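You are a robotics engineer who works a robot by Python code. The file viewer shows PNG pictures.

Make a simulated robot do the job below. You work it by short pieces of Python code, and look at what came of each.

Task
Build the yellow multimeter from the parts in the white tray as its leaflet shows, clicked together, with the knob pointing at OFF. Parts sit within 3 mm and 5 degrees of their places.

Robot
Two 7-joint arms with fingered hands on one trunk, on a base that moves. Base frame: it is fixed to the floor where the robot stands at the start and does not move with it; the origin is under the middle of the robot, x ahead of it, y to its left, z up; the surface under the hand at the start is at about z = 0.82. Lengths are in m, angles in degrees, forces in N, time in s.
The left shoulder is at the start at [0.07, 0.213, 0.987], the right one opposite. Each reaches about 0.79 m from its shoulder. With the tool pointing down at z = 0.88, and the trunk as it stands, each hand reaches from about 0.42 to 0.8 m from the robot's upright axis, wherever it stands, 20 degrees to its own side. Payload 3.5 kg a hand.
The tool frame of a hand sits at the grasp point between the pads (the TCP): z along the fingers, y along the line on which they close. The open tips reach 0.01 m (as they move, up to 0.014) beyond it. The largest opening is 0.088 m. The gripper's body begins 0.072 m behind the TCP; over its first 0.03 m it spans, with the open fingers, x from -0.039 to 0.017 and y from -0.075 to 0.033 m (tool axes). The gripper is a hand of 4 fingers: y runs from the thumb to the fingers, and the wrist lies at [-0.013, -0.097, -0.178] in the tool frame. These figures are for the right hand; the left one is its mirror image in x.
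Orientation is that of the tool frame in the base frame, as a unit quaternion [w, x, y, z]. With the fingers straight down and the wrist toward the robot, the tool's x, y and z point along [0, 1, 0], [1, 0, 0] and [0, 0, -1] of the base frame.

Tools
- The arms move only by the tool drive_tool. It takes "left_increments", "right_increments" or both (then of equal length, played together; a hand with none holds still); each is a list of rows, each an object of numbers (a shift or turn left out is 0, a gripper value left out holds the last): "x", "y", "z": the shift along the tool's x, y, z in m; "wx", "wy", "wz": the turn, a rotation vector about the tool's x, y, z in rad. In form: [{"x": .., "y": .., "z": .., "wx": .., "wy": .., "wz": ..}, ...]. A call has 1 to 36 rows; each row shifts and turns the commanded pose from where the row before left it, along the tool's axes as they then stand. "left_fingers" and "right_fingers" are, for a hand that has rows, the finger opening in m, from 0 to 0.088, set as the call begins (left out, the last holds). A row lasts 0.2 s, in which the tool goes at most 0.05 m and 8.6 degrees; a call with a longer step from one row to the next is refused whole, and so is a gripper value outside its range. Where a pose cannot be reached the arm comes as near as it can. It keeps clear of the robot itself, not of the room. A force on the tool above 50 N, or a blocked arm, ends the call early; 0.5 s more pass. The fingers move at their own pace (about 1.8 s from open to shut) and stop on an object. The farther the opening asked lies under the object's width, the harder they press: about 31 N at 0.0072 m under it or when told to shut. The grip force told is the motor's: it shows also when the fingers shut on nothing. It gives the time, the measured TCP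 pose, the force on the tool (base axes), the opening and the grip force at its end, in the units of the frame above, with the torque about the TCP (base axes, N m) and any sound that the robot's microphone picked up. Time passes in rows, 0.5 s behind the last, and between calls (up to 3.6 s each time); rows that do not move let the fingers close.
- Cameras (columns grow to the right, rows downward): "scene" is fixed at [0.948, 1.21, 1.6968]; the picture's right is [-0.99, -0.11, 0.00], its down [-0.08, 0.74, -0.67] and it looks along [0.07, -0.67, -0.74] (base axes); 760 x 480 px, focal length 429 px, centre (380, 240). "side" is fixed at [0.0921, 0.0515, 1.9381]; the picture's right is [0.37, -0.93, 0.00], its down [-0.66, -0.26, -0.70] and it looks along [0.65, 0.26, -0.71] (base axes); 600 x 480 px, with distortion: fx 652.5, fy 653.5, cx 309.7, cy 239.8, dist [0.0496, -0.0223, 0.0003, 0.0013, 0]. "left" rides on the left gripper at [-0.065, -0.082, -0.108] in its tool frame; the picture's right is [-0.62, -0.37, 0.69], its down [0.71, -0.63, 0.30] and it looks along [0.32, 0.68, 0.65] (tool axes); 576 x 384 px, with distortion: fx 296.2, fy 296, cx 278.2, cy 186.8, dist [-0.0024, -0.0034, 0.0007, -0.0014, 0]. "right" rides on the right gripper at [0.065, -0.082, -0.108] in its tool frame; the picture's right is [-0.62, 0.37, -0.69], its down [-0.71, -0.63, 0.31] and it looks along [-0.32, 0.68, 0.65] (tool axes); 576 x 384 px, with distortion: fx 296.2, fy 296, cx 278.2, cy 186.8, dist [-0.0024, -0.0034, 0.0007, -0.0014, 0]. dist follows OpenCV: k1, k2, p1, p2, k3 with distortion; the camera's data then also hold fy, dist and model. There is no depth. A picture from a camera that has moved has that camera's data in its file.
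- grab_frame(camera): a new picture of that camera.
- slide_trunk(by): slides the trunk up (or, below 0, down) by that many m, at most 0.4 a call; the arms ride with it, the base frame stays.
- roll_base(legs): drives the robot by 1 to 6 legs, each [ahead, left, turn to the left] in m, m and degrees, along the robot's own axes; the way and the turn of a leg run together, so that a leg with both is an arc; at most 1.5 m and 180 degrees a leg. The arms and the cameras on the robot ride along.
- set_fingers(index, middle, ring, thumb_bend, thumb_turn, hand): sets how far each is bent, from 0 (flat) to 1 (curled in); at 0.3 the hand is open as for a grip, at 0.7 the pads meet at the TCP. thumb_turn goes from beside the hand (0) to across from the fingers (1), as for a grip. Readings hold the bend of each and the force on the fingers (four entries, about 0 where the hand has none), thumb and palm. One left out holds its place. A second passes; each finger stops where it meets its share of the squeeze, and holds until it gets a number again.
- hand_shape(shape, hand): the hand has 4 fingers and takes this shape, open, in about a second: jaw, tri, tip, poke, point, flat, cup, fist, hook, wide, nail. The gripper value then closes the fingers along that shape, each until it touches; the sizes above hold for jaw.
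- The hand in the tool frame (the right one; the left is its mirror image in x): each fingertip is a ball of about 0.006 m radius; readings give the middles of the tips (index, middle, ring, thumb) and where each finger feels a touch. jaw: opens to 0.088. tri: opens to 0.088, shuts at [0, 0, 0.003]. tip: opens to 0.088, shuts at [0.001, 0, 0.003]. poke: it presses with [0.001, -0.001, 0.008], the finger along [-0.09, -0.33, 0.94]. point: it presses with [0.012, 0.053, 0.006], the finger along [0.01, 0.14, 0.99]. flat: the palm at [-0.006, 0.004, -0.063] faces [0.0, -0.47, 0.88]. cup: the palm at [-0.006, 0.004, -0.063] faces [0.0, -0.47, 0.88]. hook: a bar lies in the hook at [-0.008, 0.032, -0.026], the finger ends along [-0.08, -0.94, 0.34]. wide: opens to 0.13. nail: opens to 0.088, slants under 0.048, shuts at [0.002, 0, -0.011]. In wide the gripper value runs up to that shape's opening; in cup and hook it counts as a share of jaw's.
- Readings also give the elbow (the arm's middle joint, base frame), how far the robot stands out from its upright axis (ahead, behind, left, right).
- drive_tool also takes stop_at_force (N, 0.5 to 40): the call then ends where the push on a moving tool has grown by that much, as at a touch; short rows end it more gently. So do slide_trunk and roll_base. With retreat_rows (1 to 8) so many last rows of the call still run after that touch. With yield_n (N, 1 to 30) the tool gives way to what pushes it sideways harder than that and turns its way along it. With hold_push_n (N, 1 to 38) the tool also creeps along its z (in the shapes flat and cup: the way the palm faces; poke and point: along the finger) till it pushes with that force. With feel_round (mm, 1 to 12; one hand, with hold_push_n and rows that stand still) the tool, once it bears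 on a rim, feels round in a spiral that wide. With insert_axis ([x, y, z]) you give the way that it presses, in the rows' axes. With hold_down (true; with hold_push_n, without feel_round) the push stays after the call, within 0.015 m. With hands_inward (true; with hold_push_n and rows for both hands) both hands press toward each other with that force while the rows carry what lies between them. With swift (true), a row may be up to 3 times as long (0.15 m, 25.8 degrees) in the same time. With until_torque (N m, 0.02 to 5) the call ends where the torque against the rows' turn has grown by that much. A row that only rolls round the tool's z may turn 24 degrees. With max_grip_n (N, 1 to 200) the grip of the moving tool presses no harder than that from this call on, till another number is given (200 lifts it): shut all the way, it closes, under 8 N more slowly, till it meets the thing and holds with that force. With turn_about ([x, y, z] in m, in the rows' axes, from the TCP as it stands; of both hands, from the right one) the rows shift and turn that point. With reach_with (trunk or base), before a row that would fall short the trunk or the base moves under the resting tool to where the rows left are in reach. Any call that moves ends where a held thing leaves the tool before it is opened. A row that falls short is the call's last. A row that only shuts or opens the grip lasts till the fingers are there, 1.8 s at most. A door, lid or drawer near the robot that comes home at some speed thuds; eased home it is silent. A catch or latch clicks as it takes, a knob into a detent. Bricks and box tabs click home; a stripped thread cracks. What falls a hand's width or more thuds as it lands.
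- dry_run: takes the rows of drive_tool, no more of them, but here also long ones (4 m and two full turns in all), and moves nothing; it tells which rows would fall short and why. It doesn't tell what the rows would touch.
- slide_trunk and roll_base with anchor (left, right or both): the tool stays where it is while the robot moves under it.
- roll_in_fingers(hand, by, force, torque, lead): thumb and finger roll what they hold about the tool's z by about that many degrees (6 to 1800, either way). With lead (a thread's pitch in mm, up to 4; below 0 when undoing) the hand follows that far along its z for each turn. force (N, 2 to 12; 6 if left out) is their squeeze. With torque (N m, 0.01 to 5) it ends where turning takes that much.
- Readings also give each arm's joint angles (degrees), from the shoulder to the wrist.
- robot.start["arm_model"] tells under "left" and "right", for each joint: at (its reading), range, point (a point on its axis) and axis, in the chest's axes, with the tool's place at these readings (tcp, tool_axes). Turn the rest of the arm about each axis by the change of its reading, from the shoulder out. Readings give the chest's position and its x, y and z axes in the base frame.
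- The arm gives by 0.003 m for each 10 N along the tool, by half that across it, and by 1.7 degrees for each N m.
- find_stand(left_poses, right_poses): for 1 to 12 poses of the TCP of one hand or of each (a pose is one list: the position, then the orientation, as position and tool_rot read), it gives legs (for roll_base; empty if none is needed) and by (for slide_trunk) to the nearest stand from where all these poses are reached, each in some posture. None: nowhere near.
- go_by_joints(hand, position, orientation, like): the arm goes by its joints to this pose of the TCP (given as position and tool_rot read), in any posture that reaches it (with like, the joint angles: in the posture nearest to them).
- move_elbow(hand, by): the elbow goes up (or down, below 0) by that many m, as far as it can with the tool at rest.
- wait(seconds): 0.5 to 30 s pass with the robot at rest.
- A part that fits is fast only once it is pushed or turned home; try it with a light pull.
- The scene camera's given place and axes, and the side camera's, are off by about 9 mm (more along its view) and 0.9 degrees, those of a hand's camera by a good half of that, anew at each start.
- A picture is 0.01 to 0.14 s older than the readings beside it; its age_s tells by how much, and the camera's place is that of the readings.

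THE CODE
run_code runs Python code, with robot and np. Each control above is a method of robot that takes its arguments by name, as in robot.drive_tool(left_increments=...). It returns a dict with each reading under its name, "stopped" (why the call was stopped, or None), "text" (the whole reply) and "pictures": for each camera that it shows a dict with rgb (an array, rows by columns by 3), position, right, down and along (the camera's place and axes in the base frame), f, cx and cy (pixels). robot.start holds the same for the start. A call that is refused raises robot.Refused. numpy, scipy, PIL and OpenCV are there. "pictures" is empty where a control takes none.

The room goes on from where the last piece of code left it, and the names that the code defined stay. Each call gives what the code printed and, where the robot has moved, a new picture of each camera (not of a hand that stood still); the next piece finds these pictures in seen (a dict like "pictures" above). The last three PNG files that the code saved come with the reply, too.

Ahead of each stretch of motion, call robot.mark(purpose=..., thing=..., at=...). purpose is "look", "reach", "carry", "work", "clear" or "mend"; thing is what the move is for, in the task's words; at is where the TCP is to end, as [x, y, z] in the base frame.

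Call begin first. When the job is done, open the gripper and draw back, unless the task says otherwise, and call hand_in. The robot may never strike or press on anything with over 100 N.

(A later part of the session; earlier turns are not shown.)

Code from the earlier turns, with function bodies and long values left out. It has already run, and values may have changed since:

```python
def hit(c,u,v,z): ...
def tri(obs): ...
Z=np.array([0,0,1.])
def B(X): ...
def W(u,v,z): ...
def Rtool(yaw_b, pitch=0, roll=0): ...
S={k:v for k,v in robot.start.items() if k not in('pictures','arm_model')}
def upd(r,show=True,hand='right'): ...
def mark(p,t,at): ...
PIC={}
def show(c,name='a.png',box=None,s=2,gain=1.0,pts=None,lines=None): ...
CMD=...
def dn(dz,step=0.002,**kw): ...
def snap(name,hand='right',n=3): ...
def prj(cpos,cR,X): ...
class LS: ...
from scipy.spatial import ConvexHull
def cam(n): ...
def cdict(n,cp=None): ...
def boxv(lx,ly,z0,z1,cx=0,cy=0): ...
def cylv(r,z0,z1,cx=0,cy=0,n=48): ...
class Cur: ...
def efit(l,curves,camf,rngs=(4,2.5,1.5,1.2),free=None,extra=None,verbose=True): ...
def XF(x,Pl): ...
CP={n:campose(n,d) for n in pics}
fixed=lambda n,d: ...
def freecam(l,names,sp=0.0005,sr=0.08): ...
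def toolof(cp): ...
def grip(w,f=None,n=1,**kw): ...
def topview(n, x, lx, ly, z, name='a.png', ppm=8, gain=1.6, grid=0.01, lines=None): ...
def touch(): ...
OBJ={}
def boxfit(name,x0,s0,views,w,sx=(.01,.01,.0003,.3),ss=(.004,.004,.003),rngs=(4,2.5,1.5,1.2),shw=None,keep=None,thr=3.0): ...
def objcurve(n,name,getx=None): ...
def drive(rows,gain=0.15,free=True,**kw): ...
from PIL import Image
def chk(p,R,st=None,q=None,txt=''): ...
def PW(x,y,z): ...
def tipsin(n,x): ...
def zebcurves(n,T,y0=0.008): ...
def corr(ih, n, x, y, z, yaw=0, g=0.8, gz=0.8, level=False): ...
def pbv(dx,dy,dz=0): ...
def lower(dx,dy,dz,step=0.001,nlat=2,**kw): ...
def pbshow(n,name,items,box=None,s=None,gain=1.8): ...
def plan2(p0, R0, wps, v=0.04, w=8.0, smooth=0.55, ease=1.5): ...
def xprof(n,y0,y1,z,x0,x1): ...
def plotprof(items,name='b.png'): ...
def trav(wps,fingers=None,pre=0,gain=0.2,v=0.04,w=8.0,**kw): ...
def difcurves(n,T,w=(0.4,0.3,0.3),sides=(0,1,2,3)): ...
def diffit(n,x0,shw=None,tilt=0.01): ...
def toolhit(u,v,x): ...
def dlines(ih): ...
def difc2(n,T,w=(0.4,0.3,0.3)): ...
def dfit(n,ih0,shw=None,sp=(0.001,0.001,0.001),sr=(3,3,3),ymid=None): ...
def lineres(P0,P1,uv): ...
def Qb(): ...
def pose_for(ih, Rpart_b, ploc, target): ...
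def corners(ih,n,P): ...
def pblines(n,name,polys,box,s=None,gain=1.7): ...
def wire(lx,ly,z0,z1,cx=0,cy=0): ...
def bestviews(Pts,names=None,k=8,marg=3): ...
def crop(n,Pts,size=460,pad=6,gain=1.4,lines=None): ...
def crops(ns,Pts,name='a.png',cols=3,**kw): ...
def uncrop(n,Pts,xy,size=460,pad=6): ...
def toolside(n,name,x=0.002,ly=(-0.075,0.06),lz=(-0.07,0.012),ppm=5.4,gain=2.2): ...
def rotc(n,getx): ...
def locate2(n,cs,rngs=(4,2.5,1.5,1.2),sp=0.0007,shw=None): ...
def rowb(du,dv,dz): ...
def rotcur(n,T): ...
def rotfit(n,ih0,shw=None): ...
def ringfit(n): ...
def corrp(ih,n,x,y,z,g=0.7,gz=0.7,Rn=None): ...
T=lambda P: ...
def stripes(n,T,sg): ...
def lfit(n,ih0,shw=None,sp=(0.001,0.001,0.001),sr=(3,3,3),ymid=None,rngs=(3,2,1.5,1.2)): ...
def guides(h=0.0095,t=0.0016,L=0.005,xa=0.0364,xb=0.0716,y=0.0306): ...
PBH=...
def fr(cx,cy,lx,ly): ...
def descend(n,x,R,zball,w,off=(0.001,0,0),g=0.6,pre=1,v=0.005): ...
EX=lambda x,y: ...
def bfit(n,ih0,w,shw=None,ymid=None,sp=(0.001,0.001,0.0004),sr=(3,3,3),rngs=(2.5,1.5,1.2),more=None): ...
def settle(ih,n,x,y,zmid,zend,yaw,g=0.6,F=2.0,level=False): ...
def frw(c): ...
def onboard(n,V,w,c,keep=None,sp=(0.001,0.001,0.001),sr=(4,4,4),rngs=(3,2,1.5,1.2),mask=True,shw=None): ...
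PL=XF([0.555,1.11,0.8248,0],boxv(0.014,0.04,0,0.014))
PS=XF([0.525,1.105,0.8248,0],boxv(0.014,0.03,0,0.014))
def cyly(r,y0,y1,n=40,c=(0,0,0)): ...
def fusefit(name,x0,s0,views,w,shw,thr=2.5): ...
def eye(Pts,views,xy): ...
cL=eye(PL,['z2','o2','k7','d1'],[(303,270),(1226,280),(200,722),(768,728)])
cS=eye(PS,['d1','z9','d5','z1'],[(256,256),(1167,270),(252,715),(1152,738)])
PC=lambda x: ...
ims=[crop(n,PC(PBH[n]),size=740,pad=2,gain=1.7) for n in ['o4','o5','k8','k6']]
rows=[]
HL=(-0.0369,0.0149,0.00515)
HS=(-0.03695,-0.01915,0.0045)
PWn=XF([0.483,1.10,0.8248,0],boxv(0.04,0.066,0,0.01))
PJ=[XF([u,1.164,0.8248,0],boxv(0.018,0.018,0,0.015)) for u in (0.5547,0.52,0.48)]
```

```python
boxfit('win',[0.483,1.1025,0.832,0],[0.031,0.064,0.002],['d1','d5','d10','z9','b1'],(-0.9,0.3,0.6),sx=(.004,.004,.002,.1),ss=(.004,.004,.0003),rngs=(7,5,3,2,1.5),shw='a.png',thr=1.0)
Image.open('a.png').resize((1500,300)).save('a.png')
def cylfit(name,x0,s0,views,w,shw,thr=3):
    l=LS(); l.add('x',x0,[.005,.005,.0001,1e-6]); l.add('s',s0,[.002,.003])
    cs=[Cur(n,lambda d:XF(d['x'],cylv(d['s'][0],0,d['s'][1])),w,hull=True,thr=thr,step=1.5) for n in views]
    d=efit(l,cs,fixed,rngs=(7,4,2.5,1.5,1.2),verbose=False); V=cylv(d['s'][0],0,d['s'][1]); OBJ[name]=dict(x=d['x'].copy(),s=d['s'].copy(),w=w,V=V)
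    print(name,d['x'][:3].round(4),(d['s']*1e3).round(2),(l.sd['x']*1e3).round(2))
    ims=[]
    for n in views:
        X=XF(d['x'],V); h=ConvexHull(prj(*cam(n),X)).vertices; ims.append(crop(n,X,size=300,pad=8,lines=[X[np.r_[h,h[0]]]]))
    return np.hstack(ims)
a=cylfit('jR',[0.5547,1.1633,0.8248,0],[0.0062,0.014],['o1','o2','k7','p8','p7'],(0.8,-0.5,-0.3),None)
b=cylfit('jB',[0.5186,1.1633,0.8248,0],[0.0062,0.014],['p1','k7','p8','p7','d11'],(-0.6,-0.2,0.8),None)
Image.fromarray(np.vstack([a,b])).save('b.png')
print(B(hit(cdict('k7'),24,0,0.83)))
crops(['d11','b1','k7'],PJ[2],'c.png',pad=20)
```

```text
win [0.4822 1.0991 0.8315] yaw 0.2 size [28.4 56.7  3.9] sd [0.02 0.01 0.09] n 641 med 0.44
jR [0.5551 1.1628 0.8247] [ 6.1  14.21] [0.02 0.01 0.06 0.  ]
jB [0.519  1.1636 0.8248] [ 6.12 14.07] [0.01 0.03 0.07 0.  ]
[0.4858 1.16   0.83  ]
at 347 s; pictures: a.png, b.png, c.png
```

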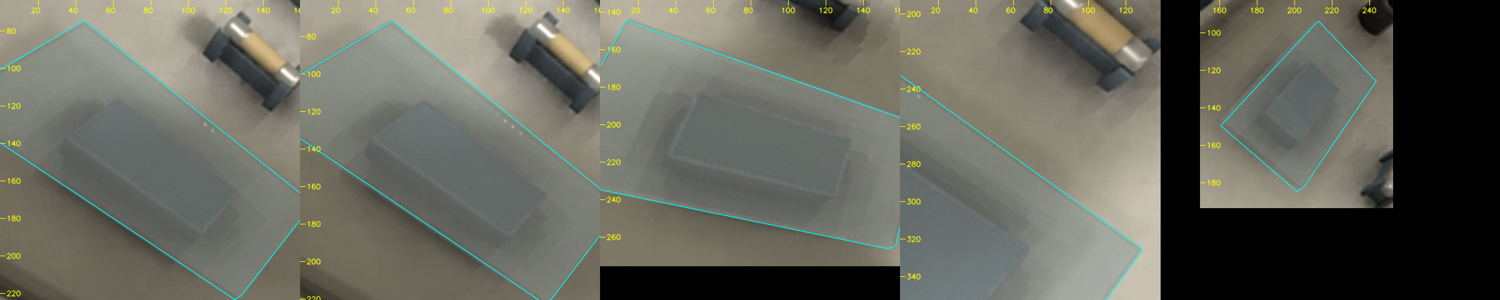

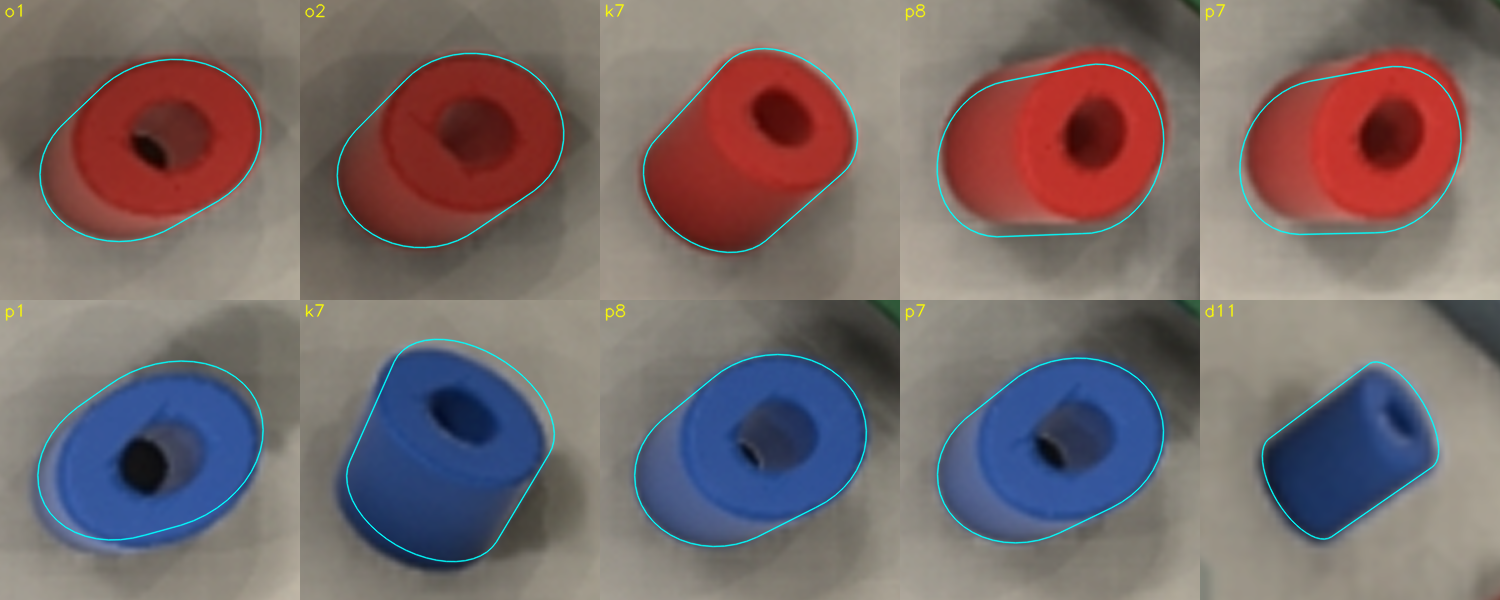

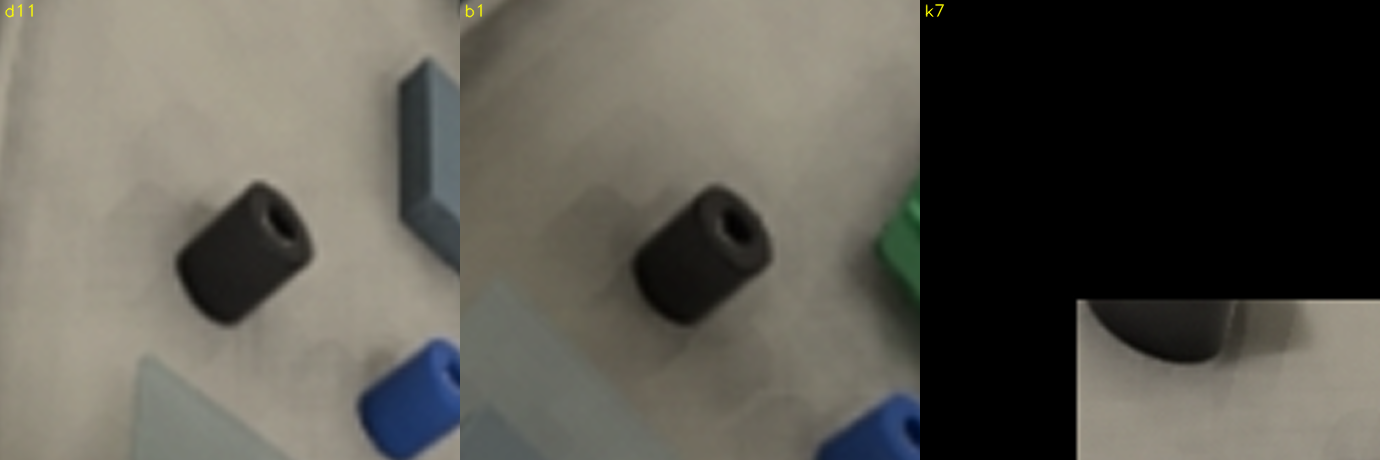

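```python
xs=OBJ['fS']['x']; RF=Rtool(0.4,3); tg=W(xs[0],xs[1],0.853)-RF@[0.0015,0,0]
wps=[(CMD['p']+Z*0.024,CMD['R'],0.014),(W(0.558,1.46,0.887),Rtool(100)),(W(0.545,1.30,0.878),Rtool(50)),(W(0.525,1.135,0.868),Rtool(6,3)),(tg+Z*0.005,RF,0.02),(tg,RF,0.006)]
rows=plan2(CMD['p'],CMD['R'],wps,v=0.042,w=8.2)[0]; print(len(rows), robot.dry_run(right_increments=rows+[dict(z=0.013)]*2)['text'])
chk(tg,RF); chk(tg-Z*0.025,RF); chk(PW(HS[0],HS[1],0.0),Rtool(20)); chk(PW(HL[0],HL[1],0.0),Rtool(20))
```

```text
19 every row is in reach
right fingertips at the last pose, as now bent (base frame): [[1.026, 0.671, 0.824], [1.008, 0.673, 0.869], [0.998, 0.662, 0.875], [0.997, 0.687, 0.825]]
 [ 91.  55.  43. 130.  32.  59. -30.] err 0.0mm 0.0deg elbow [0.446 0.882 1.235] wrist [0.434 1.088 1.036]
 [ 88.  52.  38. 126.  20.  59. -37.] err 0.0mm 0.0deg elbow [0.451 0.89  1.224] wrist [0.434 1.088 1.011]
 [ 38.   5. 106.  93.  35.  81. -80.] err 0.0mm 0.0deg elbow [0.416 1.113 1.027] wrist [0.427 1.399 1.021]
 [ 39.  -1. 103.  88.  28.  82. -85.] err 0.0mm 0.0deg elbow [0.411 1.142 1.029] wrist [0.416 1.431 1.021]
at 347 s; pictures: scene, side
```

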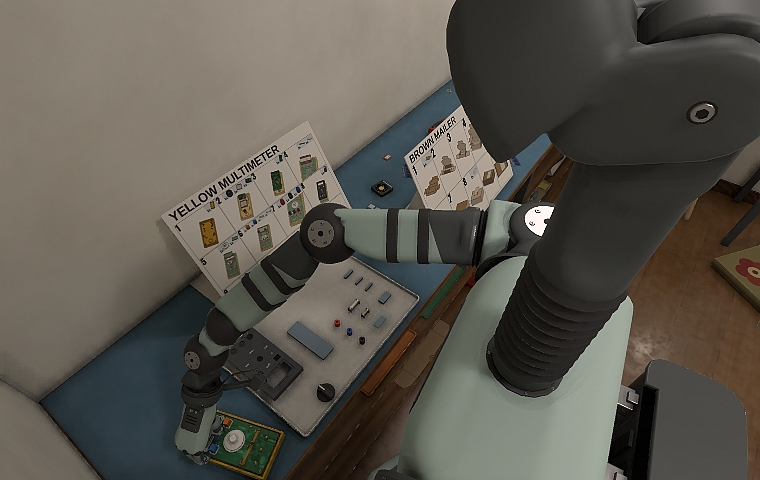

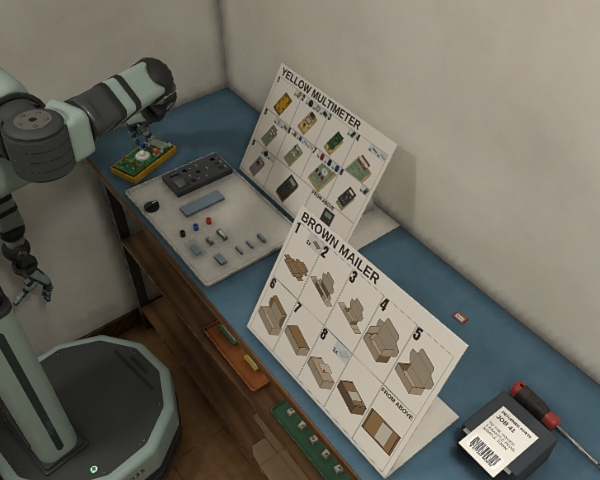

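```python
mark('reach','short fuse',tg-Z*0.025)
trav(wps,v=0.042,w=8.2)
r=robot.hand_shape(shape='nail',hand='right'); upd(r)
snap('f1'); locate2('f1',[objcurve('f1',k) for k in ('fS','fL','jR','jB')],shw='a.png'); tipsin('f1',xs); print(S['right_joint angles'])
```

```text
t 352.1 stop None | right B [0.5217 1.1021 0.8524] yaw 0.4 F [-0.6, -0.2, 0.0] w 0.0216 gf 0.1
    right joints allow a turn about the tool's z of: [0.0, 0.0]
   cmd [0.5217 1.101  0.853 ] meas-cmd mm [-0.   1.1 -0.6] deg [-0.1  -0.17 -0.01] chest z 1.2533
t 353.0 stop None | right B [0.5217 1.1021 0.8524] yaw 0.4 F [0.1, 0.2, -0.6] w 0.0772 gf 0.0
  fit f1 n 114 med|e| 0.41 rms 0.54
   located f1 [-1.47  0.39  1.59] sd [0.1  0.09 0.16] tool [0.5205 1.1024 0.8544]
   tips in part: index [47.  -0.6 14.8] thumb [-50.1   0.8  20.8] []
[95.7, 50.1, 35.0, 130.6, 29.5, 59.4, -25.8]
at 355 s; pictures: scene, right, side, a.png
```

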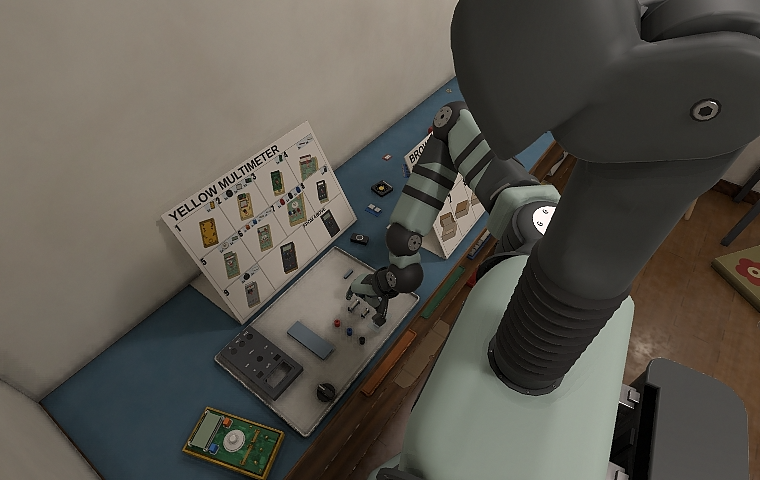

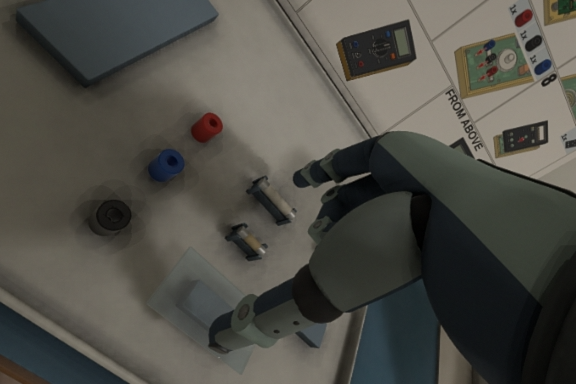

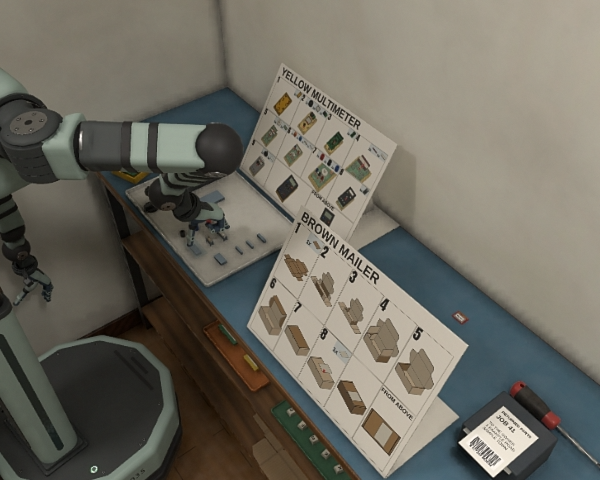

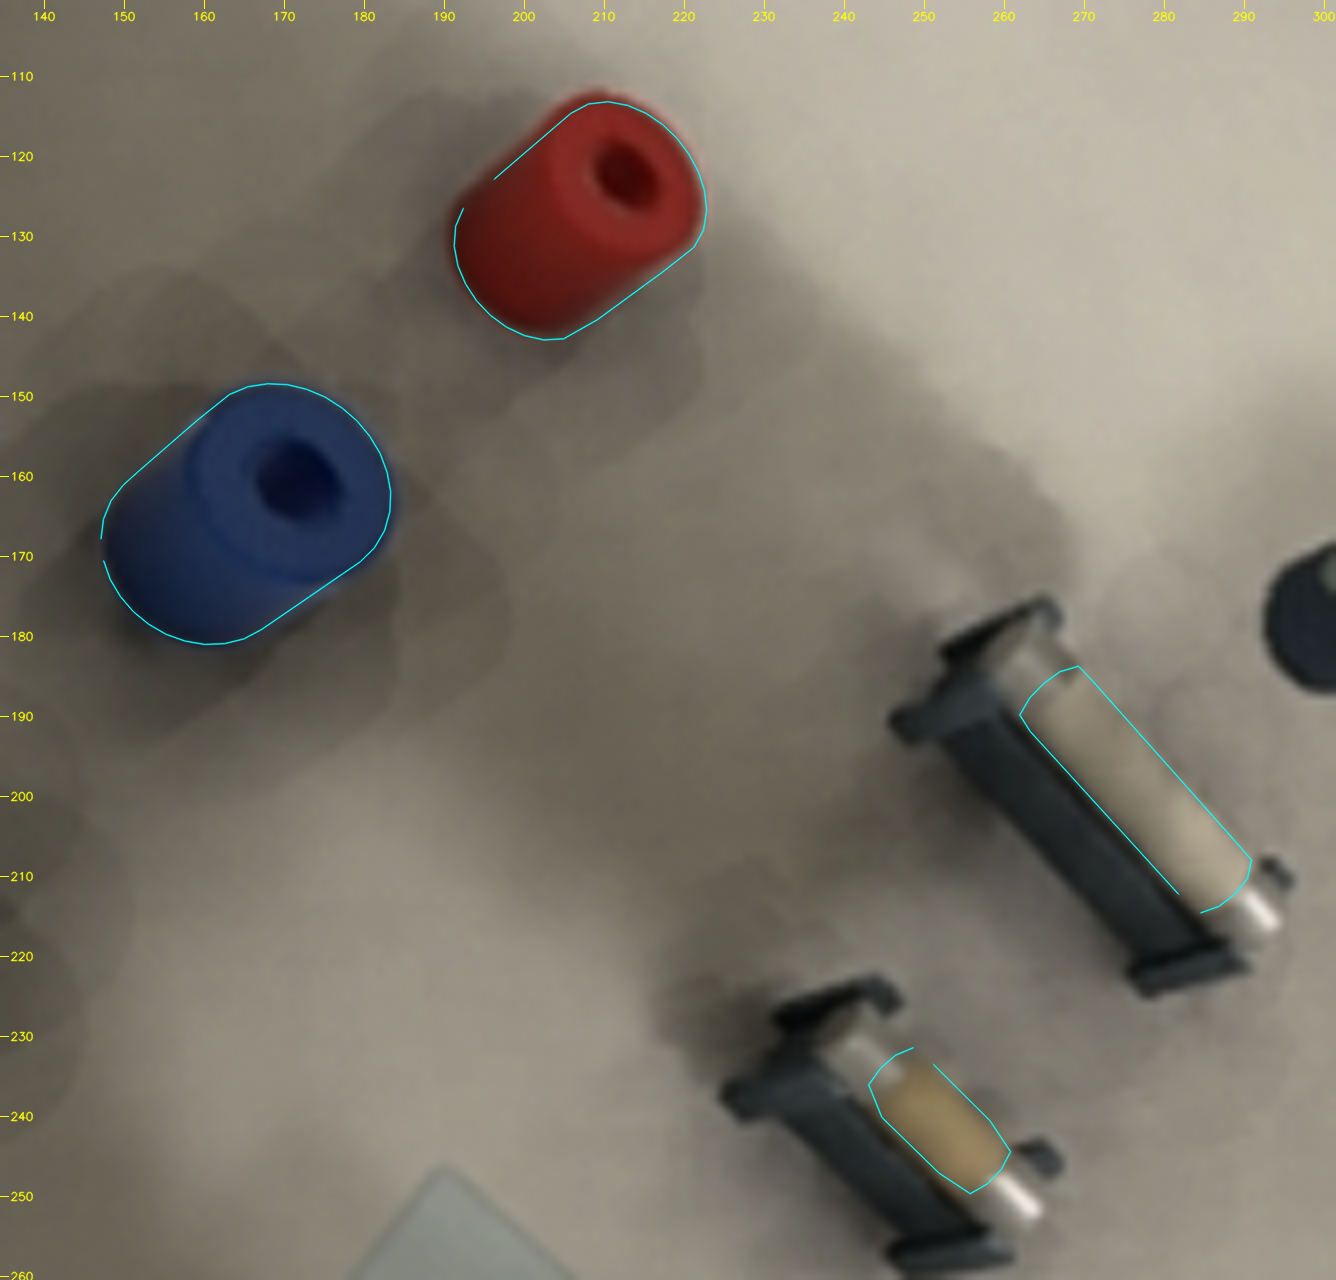

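```python
print(B(CMD['p']))
NT=np.array([0.0013,-0.0008,-0.0053])   # middle between the nail tips when shut, tool frame
tg=W(xs[0],xs[1],0.8248+0.0083)-RF@NT-(W(-0.0004,0.0007,0.0002)-W(0,0,0))
print(B(tg))
trav([(tg+Z*0.016,RF,0.0035),(tg,RF,0.004)],fingers=0.013,pre=3,stop_at_force=2.0,free=False)
snap('f2'); print(touch(),S['right_fingertips'])
OBJ['jR']['x0']=OBJ['jR']['x'].copy()
show(PIC['f2'],'a.png',(215,170,335,300),9,1.7,lines=[prj(*cam('f2'),XF(OBJ[k]['x'],OBJ[k]['V'][[*range(40),0]])) for k in ('fS','fL')])
```

```text
[0.5217 1.1012 0.8529]
[0.5226 1.1005 0.8276]
t 361.9 stop stopped in row 12 (right hand): the force on the tool changed by as much as was asked; the commanded pose now lies on the row's line, as far along as the tool got | right B [0.5233 1.1012 0.828 ] yaw 0.4 F [-1.2, 1.8, 1.6] w 0.0131 gf 0.0
    right joints allow a turn about the tool's z of: [0.0, -210.0] | stopped in row 12 (right hand): the force on the tool changed by as much as was asked; the commanded pose now lies on the row's line, as far along as the tool got
   cmd [0.5226 1.1005 0.8277] meas-cmd mm [0.6 0.7 0.3] deg [ 0.   -0.23 -0.01] chest z 1.2533
['right_touch: [[-0.001, 0.0298, -0.0156], -, -, -]'] [[0.0017, 0.0122, -0.0102], [-0.0085, -0.0031, -0.0396], [-0.0212, -0.0067, -0.0469], [0.0015, -0.0124, -0.0101]]
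at 362 s; pictures: scene, right, side, a.png
```

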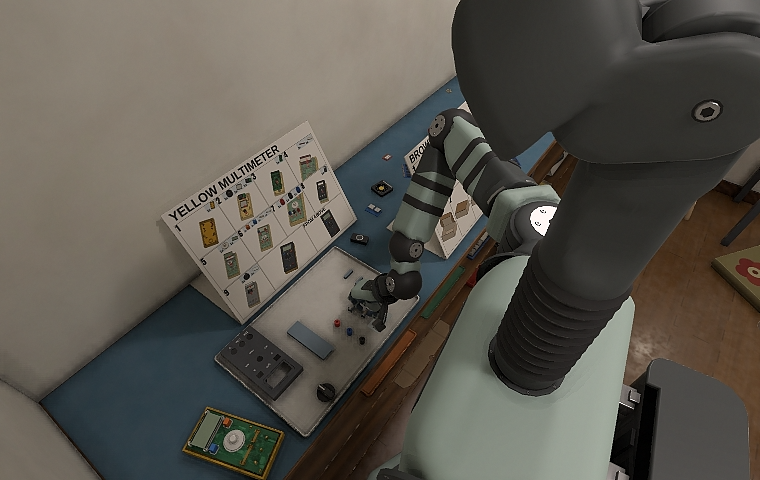

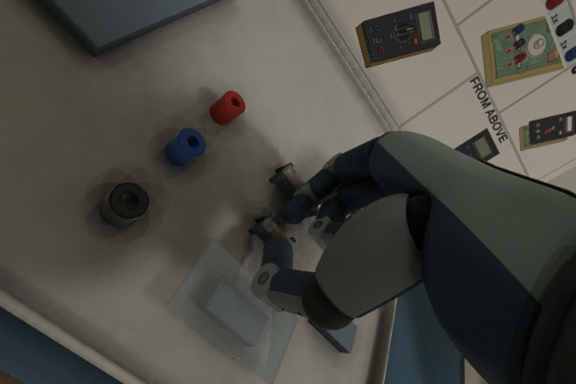

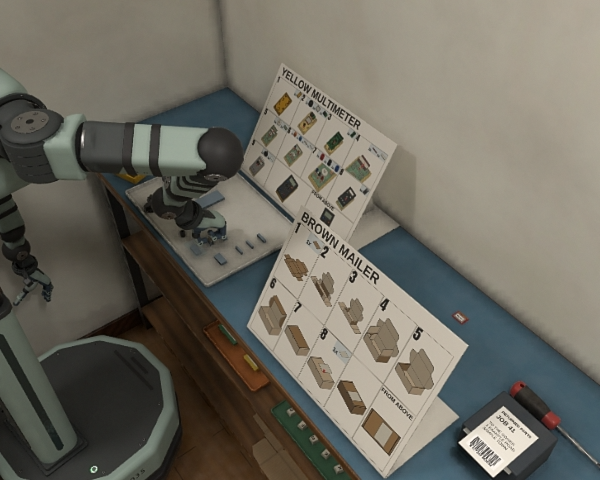

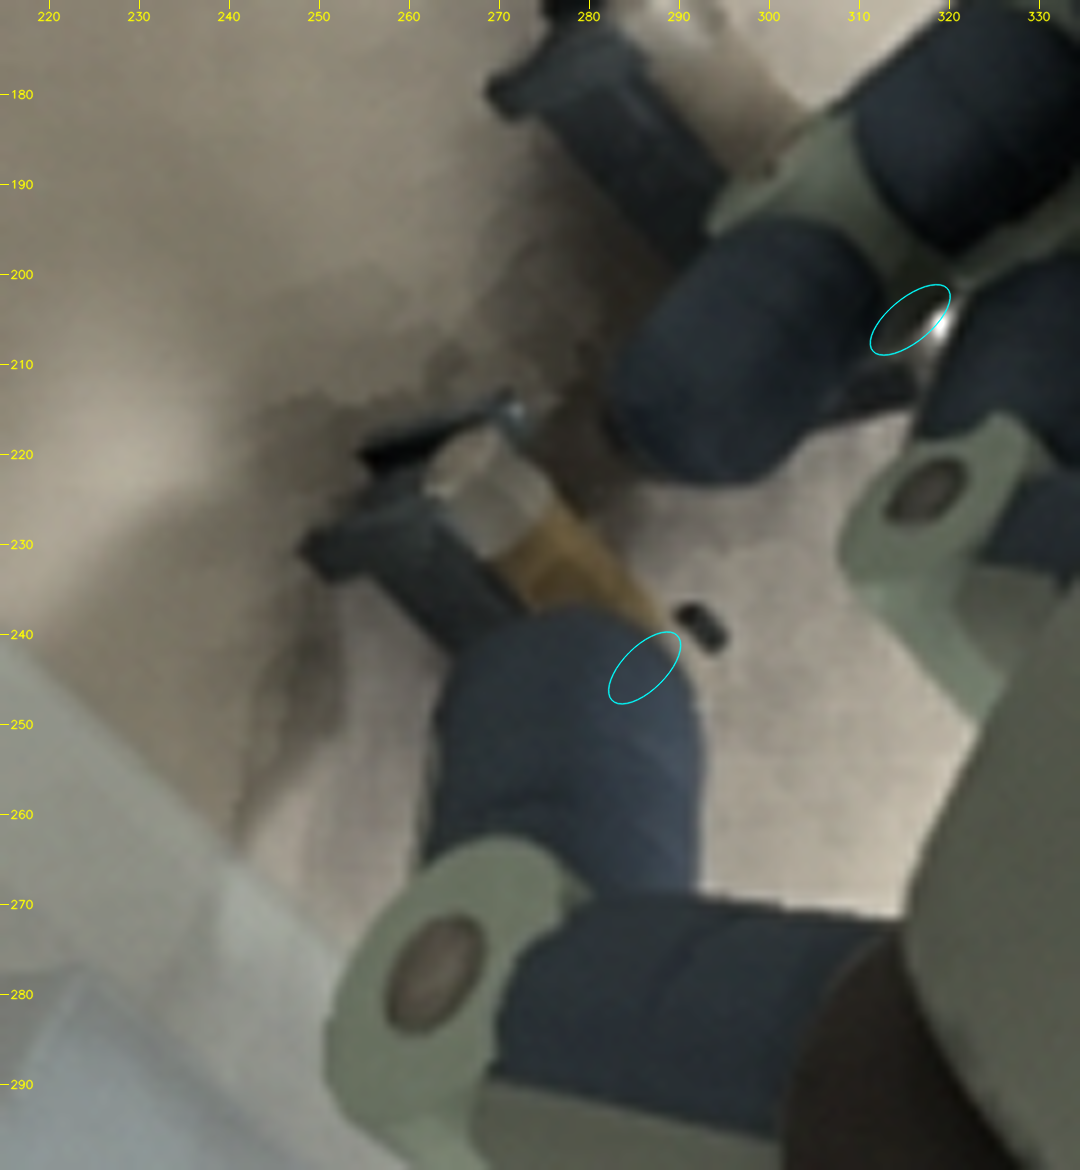

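```python
a=cylfit('jK',[0.4835,1.1635,0.8248,0],[0.0061,0.0141],['f1','d11','b1'],(-0.33,-0.33,-0.33),None)
# joint fit of cameras and parts over the recent views
views={'f1':['fS','fL','jR','jB','jK','win'],'f2':['jR','jB','jK','win'],'o1':['fL','jR'],'o2':['fL','jR'],'k7':['fL','jR','jB'],'z9':['fS','fL'],'d1':['fS','fL','win'],'d10':['fS','fL','win'],'d11':['jB','jK']}
for n in ['f1','f2']: CP.pop(n,None)
l=LS(); cf=freecam(l,list(views),0.0006,0.1)
for k in ['fS','fL','jR','jB','jK','win']: l.add(k,OBJ[k]['x'],[.002,.002,.001 if k[0] in 'fw' else 1e-5,0.02 if k[0] in 'fw' else 1e-6])
cs=[objcurve(n,k,getx=(lambda d,k=k:d[k])) for n in views for k in views[n]]
for c in cs: c.thr=1.5
d=efit(l,cs,cf,rngs=(4,2.5,1.5,1.2))
for k in ['fS','fL','jR','jB','jK','win']: print(k,d[k].round(4),((d[k]-OBJ[k]['x'])*1e3).round(1)); OBJ[k]['x']=d[k].copy()
for n in views: print(n,(B(d['dp'+n])*1e3).round(2),(l.sd['dp'+n]*1e3).round(2))
for n in ['f1','f2']: CP[n]=cf(n,d); print(B(toolof(CP[n])[0]))
xs=OBJ['fS']['x']; tipsin('f2',xs)
def hullL(n,k,V=None):
    X=XF(OBJ[k]['x'],OBJ[k]['V'] if V is None else V); uv=prj(*cam(n),X); h=ConvexHull(uv).vertices; return uv[np.r_[h,h[0]]]
show(PIC['f2'],'a.png',(240,150,335,260),11,1.7,lines=[hullL('f2','fS'),hullL('f2','fL'),hullL('f2','fS',cyly(0.0026,-0.01,0.01)),hullL('f2','fL',cyly(0.0032,-0.016,0.016))])
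```

```text
jK [0.4831 1.1634 0.8245] [ 6.31 13.49] [0.03 0.03 0.07 0.  ]
  fit d1 n 202 med|e| 0.21 rms 0.31
  fit d10 n 235 med|e| 0.21 rms 0.39
  fit d11 n 53 med|e| 0.25 rms 0.25
  fit f1 n 267 med|e| 0.20 rms 0.37
  fit f2 n 259 med|e| 0.19 rms 0.31
  fit k7 n 174 med|e| 0.17 rms 0.30
  fit o1 n 85 med|e| 0.07 rms 0.20
  fit o2 n 102 med|e| 0.11 rms 0.22
  fit z9 n 85 med|e| 0.09 rms 0.13
fS [0.5215 1.1031 0.8356 0.0086] [-0.2  0.6  0.8 -1. ]
fL [0.5559 1.1033 0.8356 0.0047] [ 0.5  0.6 -0.1 -1.4]
jR [ 0.5556  1.163   0.8247 -0.    ] [ 0.5  0.2 -0.  -0. ]
jB [0.5196 1.1628 0.8248 0.    ] [ 0.6 -0.9  0.   0. ]
jK [ 0.4838  1.1625  0.8245 -0.    ] [ 0.8 -0.9  0.  -0. ]
win [0.4816 1.1    0.8326 0.004 ] [-0.6  0.9  1.1  0.4]
f1 [ 0.14 -0.38  0.35] [0.2  0.2  0.13]
f2 [-0.69 -1.16  1.3 ] [0.2  0.2  0.12]
o1 [ 0.43  0.19 -0.36] [0.22 0.21 0.23]
o2 [ 0.62  0.3  -0.25] [0.21 0.21 0.18]
k7 [ 0.65 -0.34  1.08] [0.21 0.22 0.17]
z9 [0.06 0.65 0.61] [0.24 0.21 0.25]
d1 [-0.59  1.15  0.97] [0.22 0.21 0.2 ]
d10 [-0.88  0.95  0.77] [0.21 0.21 0.18]
d11 [ 0.72 -0.63 -0.02] [0.41 0.32 0.31]
[0.5221 1.1016 0.8532]
[0.5232 1.1005 0.8299]
   tips in part: index [14.3 -0.8  3.8] thumb [-10.3  -1.    4.9] ['right_touch: [[-0.001, 0.0298, -0.0156], -, -, -]']
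at 362 s; pictures: a.png
```

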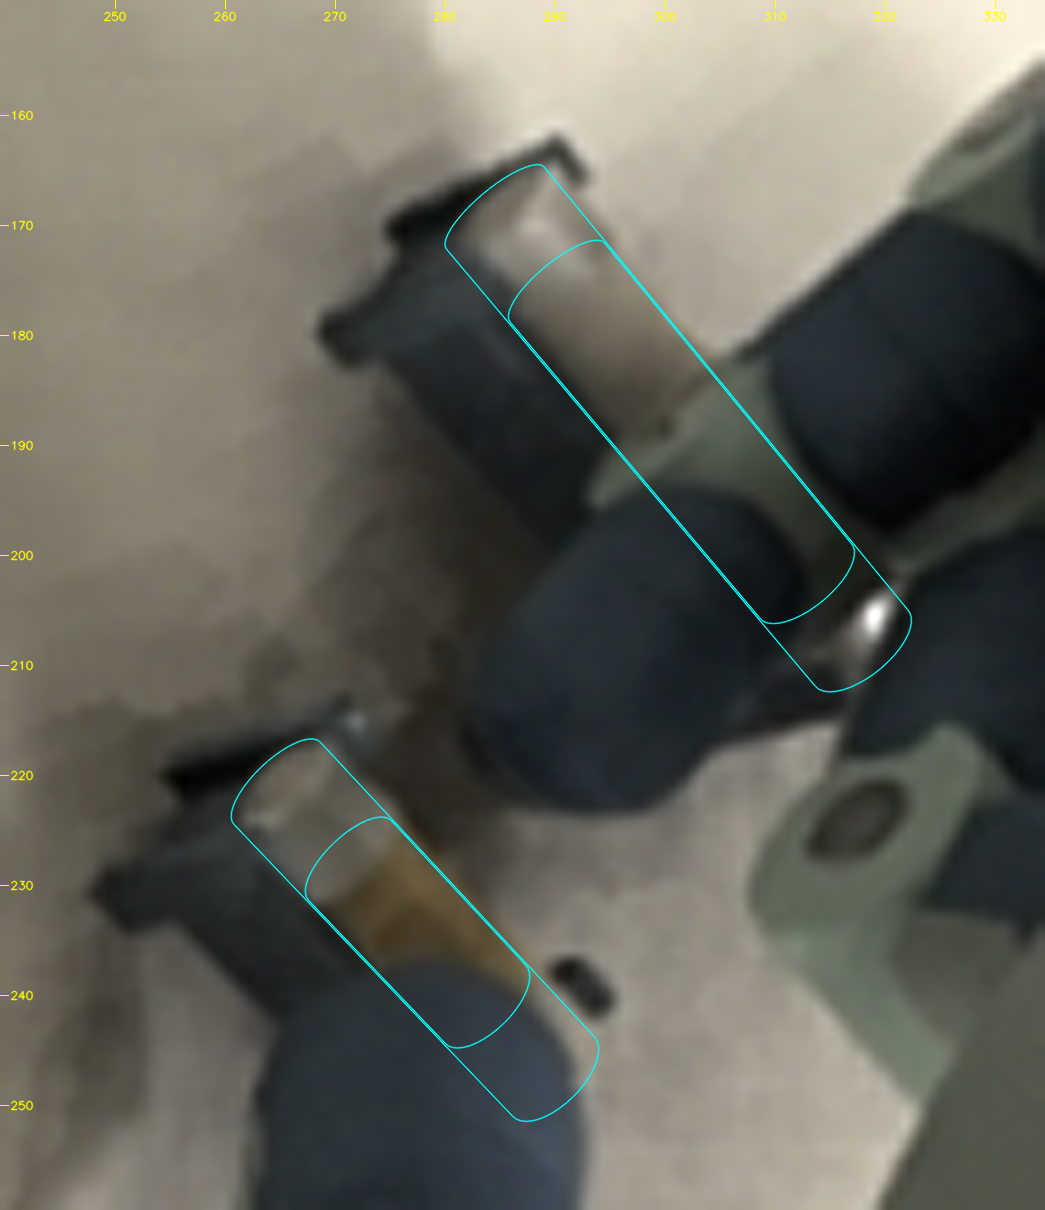

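```python
print(S['right_finger forces'])
r=drive([rowb(-0.0008,0.0003,-0.0001),rowb(-0.0007,0.0003,-0.0005),{}],gain=0,free=False); print(touch())
grip(0.0,4,n=4); print(touch())
snap('f3'); locate2('f3',[objcurve('f3',k) for k in ('jR','jB','jK','win')]); tipsin('f3',xs)
show(PIC['f3'],'a.png',(240,150,335,260),11,1.7,lines=[hullL('f3','fS'),hullL('f3','fL'),hullL('f3','fS',cyly(0.0026,-0.01,0.01))])
```

```text
[3.7, 0.1, 0.0, 0.0, 0.0, 0.0]
t 362.8 stop None | right B [0.5201 1.1014 0.8287] yaw 0.4 F [-0.2, -0.4, 0.2] w 0.0134 gf 0.0
    right joints allow a turn about the tool's z of: [0.0, -200.0]
   cmd [0.5211 1.1011 0.8271] meas-cmd mm [-1.   0.3  1.6] deg [-0.04 -0.07 -0.01] chest z 1.2533
[]
t 364.6 stop None | right B [0.5215 1.1012 0.8291] yaw 0.4 F [1.2, -1.1, 1.6] w 0.0013 gf 4.3
    right joints allow a turn about the tool's z of: [0.0, -200.0]
   cmd [0.5211 1.1011 0.8271] meas-cmd mm [0.4 0.1 2. ] deg [-0.1  -0.17 -0.01] chest z 1.2533
   tips [[0.0027, 0.0053, -0.0102], [-0.0066, -0.0028, -0.045], [-0.021, -0.0048, -0.0529], [0.0022, -0.0081, -0.0122]] ff [5.2, 0.1, 0.1, 0.0, 2.3, 0.0]
['right_touch: [[0.0012, 0.0022, -0.0057], -, -, [-0.0014, -0.0023, -0.0057]]']
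  fit f3 n 130 med|e| 0.14 rms 0.23
   located f3 [-0.48 -0.    0.64] sd [0.07 0.04 0.13] tool [0.5218 1.1014 0.8294]
   tips in part: index [6.1 1.  3.7] thumb [-7.1  0.5  6.4] ['right_touch: [[0.0012, 0.0022, -0.0057], -, -, [-0.0014, -0.0023, -0.0057]]']
at 365 s; pictures: scene, right, side, a.png
```

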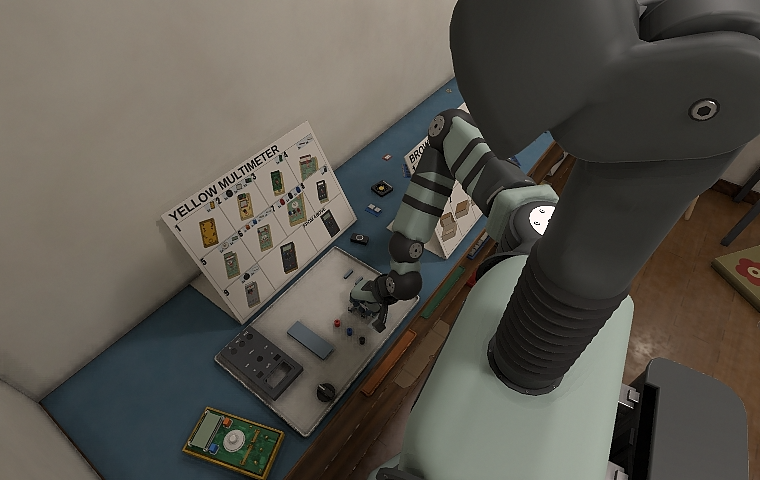

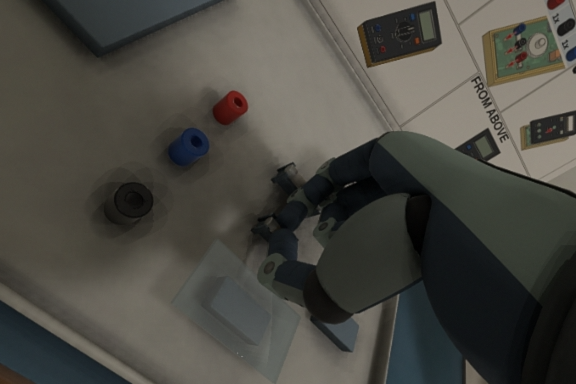

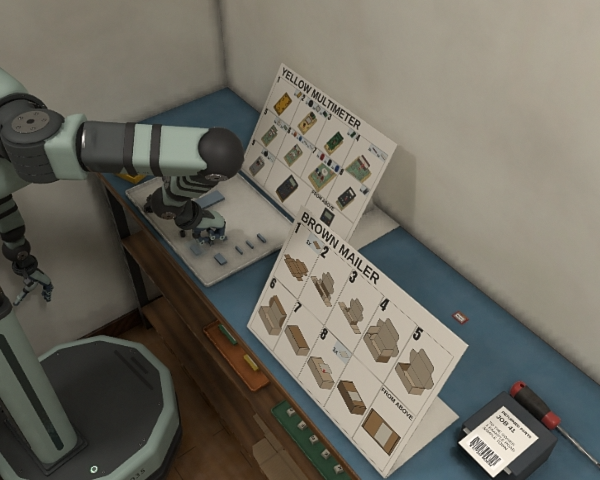

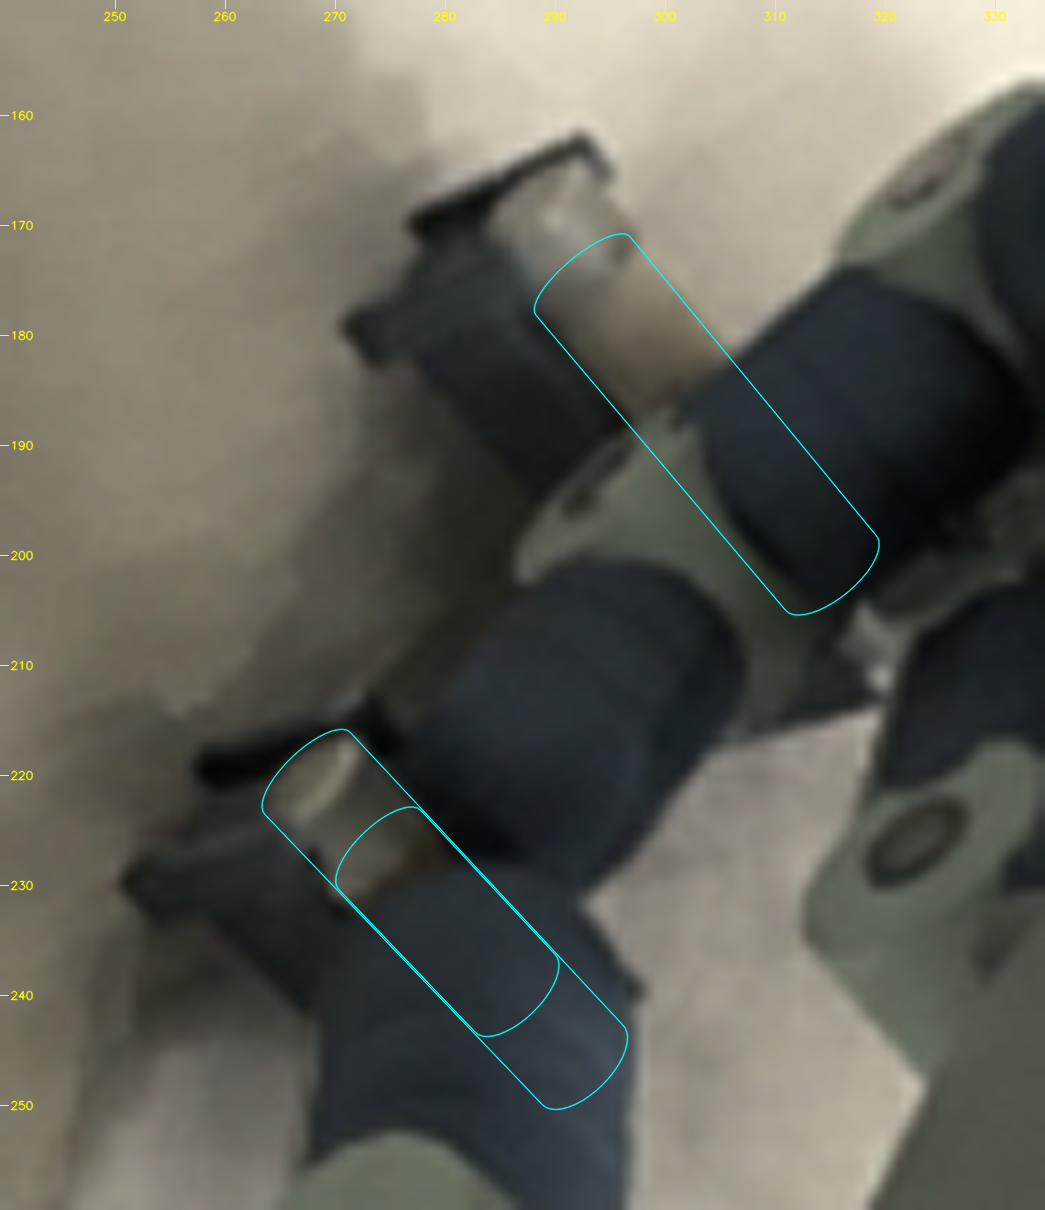

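```python
mark('carry','short fuse',PW(HS[0],HS[1],-0.001))
dn(-0.009,step=0.003); print(touch(),S['right_fingertips'],S['right_finger forces'])
snap('f4'); locate2('f4',[objcurve('f4',k) for k in ('jR','jB','jK','win')])
show(PIC['f4'],'a.png',(235,190,315,270),13,2.2,lines=[hullL('f4','fS',cyly(0.0026,-0.01,0.01))])
```

```text
t 365.5 stop None | right B [0.5208 1.1023 0.8364] yaw 0.3 F [-0.6, 0.1, -0.6] w 0.0002 gf 4.4
    right joints allow a turn about the tool's z of: [0.0, 0.0]
   cmd [0.5211 1.1011 0.8361] meas-cmd mm [-0.3  1.2  0.3] deg [-0.03  0.19 -0.11] chest z 1.2533
['right_touch: [[-0.0005, 0.0006, -0.0056], -, -, [-0.0014, -0.0044, -0.006]]'] [[0.0031, 0.0051, -0.0103], [-0.0073, -0.0029, -0.0463], [-0.0204, -0.0051, -0.0525], [0.0018, -0.008, -0.0104]] [3.0, 0.1, 0.0, 0.0, 3.1, 0.0]
  fit f4 n 121 med|e| 0.15 rms 0.21
   located f4 [-0.58 -1.4   1.3 ] sd [0.07 0.05 0.16] tool [0.5205 1.1013 0.8379]
at 366 s; pictures: scene, right, side, a.png
```

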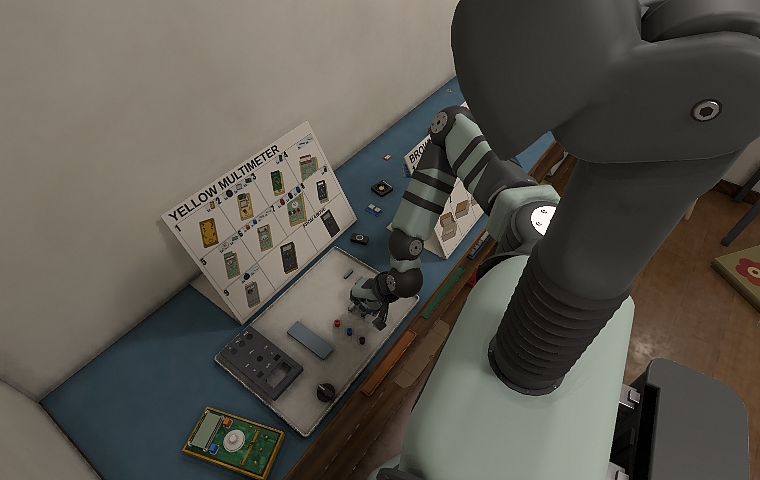

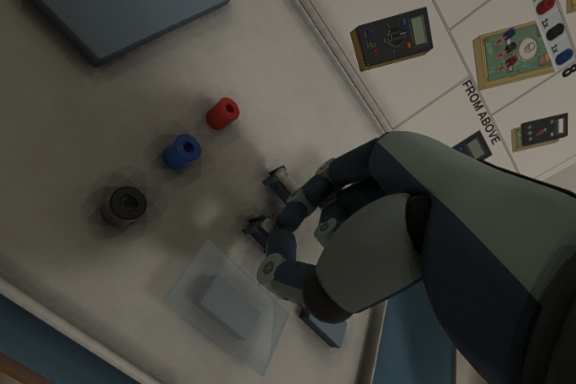

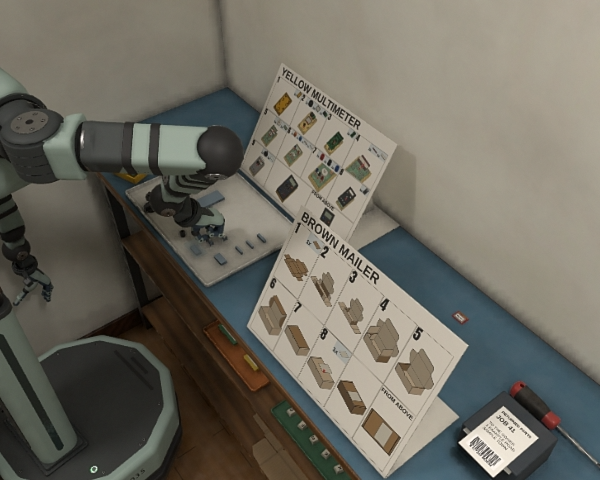

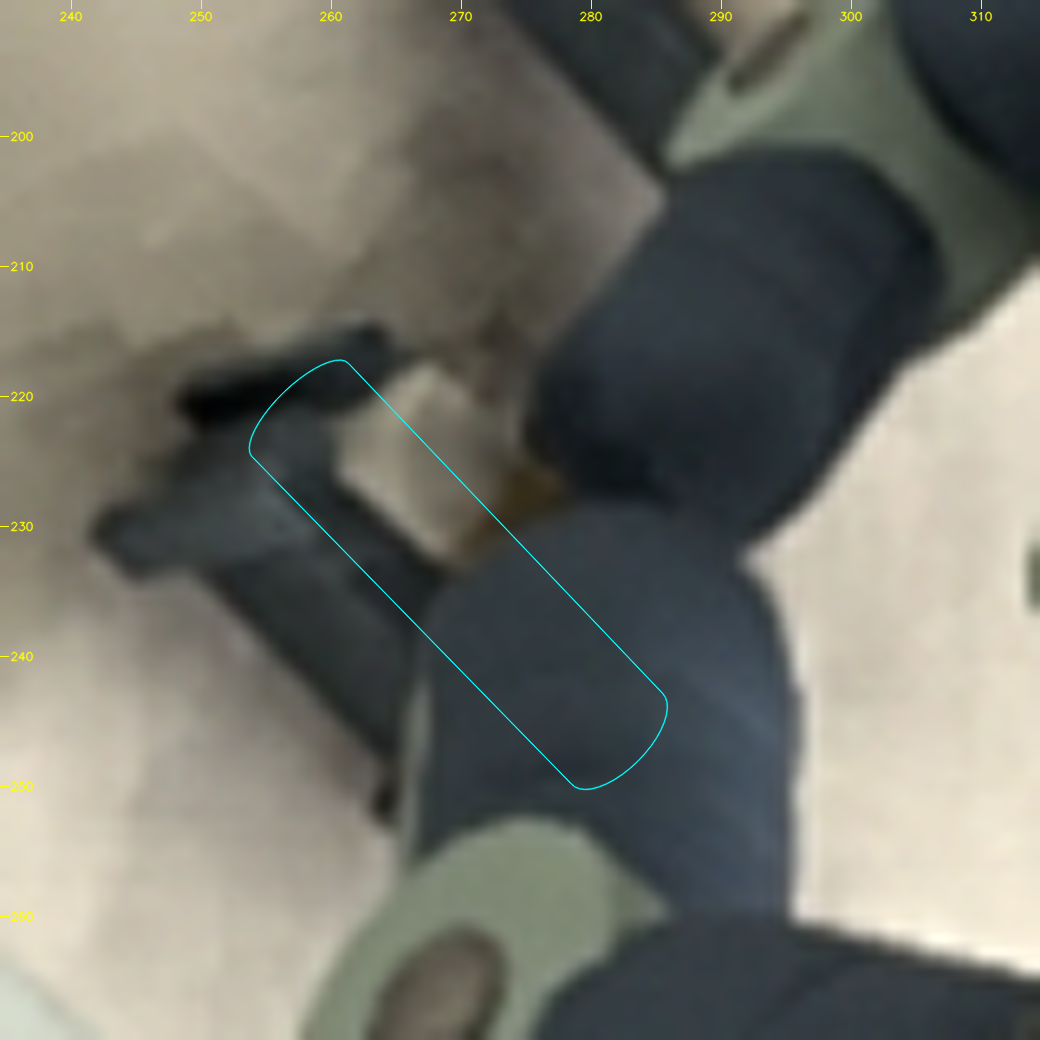

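```python
PBH['o7']=np.array([0.5431,1.4745,0.8436,0.3655]); PBH['k9']=np.array([0.5424,1.4744,0.8436,0.351])
def pinV(d,i): 
    r,h,rt,hc=d['s']; return np.r_[cylv(r,0,h-hc,*d['p%d'%i],n=32),cylv(rt,h,h,*d['p%d'%i],n=32)[:32]]
l=LS(); l.add('s',[0.0022,0.009,0.001,0.0015],[.0006,.003,.0005,.0007])
for i,y in enumerate((0.021,0,-0.021)): l.add('p%d'%i,[-0.0587,y],0.002)
vs=['o4','o5','k8','k10','k6']
cs=[Cur(n,(lambda d,i=i,n=n:XF(PBH[n],pinV(d,i))),(0.9,-0.2,-0.7),hull=True,thr=2.5,step=1.2,mask=None) for n in vs for i in range(3)]
d=efit(l,cs,fixed,rngs=(4,2.5,1.5,1.2)); print({k:(v*1e3).round(2) for k,v in d.items()}); PINS=d
ims=[]
for i in range(3):
    row=[]
    for n in vs:
        X=XF(PBH[n],pinV(d,i)); h=ConvexHull(prj(*cam(n),X)).vertices; row.append(crop(n,X,size=280,pad=6,gain=1.8,lines=[X[np.r_[h,h[0]]]]))
    ims.append(np.hstack(row))
Image.fromarray(np.vstack(ims)).save('a.png')
```

```text
fit k10 n 121 med|e| 0.16 rms 0.24
  fit k6 n 100 med|e| 0.14 rms 0.21
  fit k8 n 114 med|e| 0.17 rms 0.23
  fit o4 n 110 med|e| 0.17 rms 0.20
  fit o5 n 115 med|e| 0.20 rms 0.28
{'s': array([2.08, 8.59, 1.76, 0.83]), 'p0': array([-58.94,  22.07]), 'p1': array([-59.02,  -0.03]), 'p2': array([-59.08, -22.18])}
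at 366 s; pictures: a.png
```

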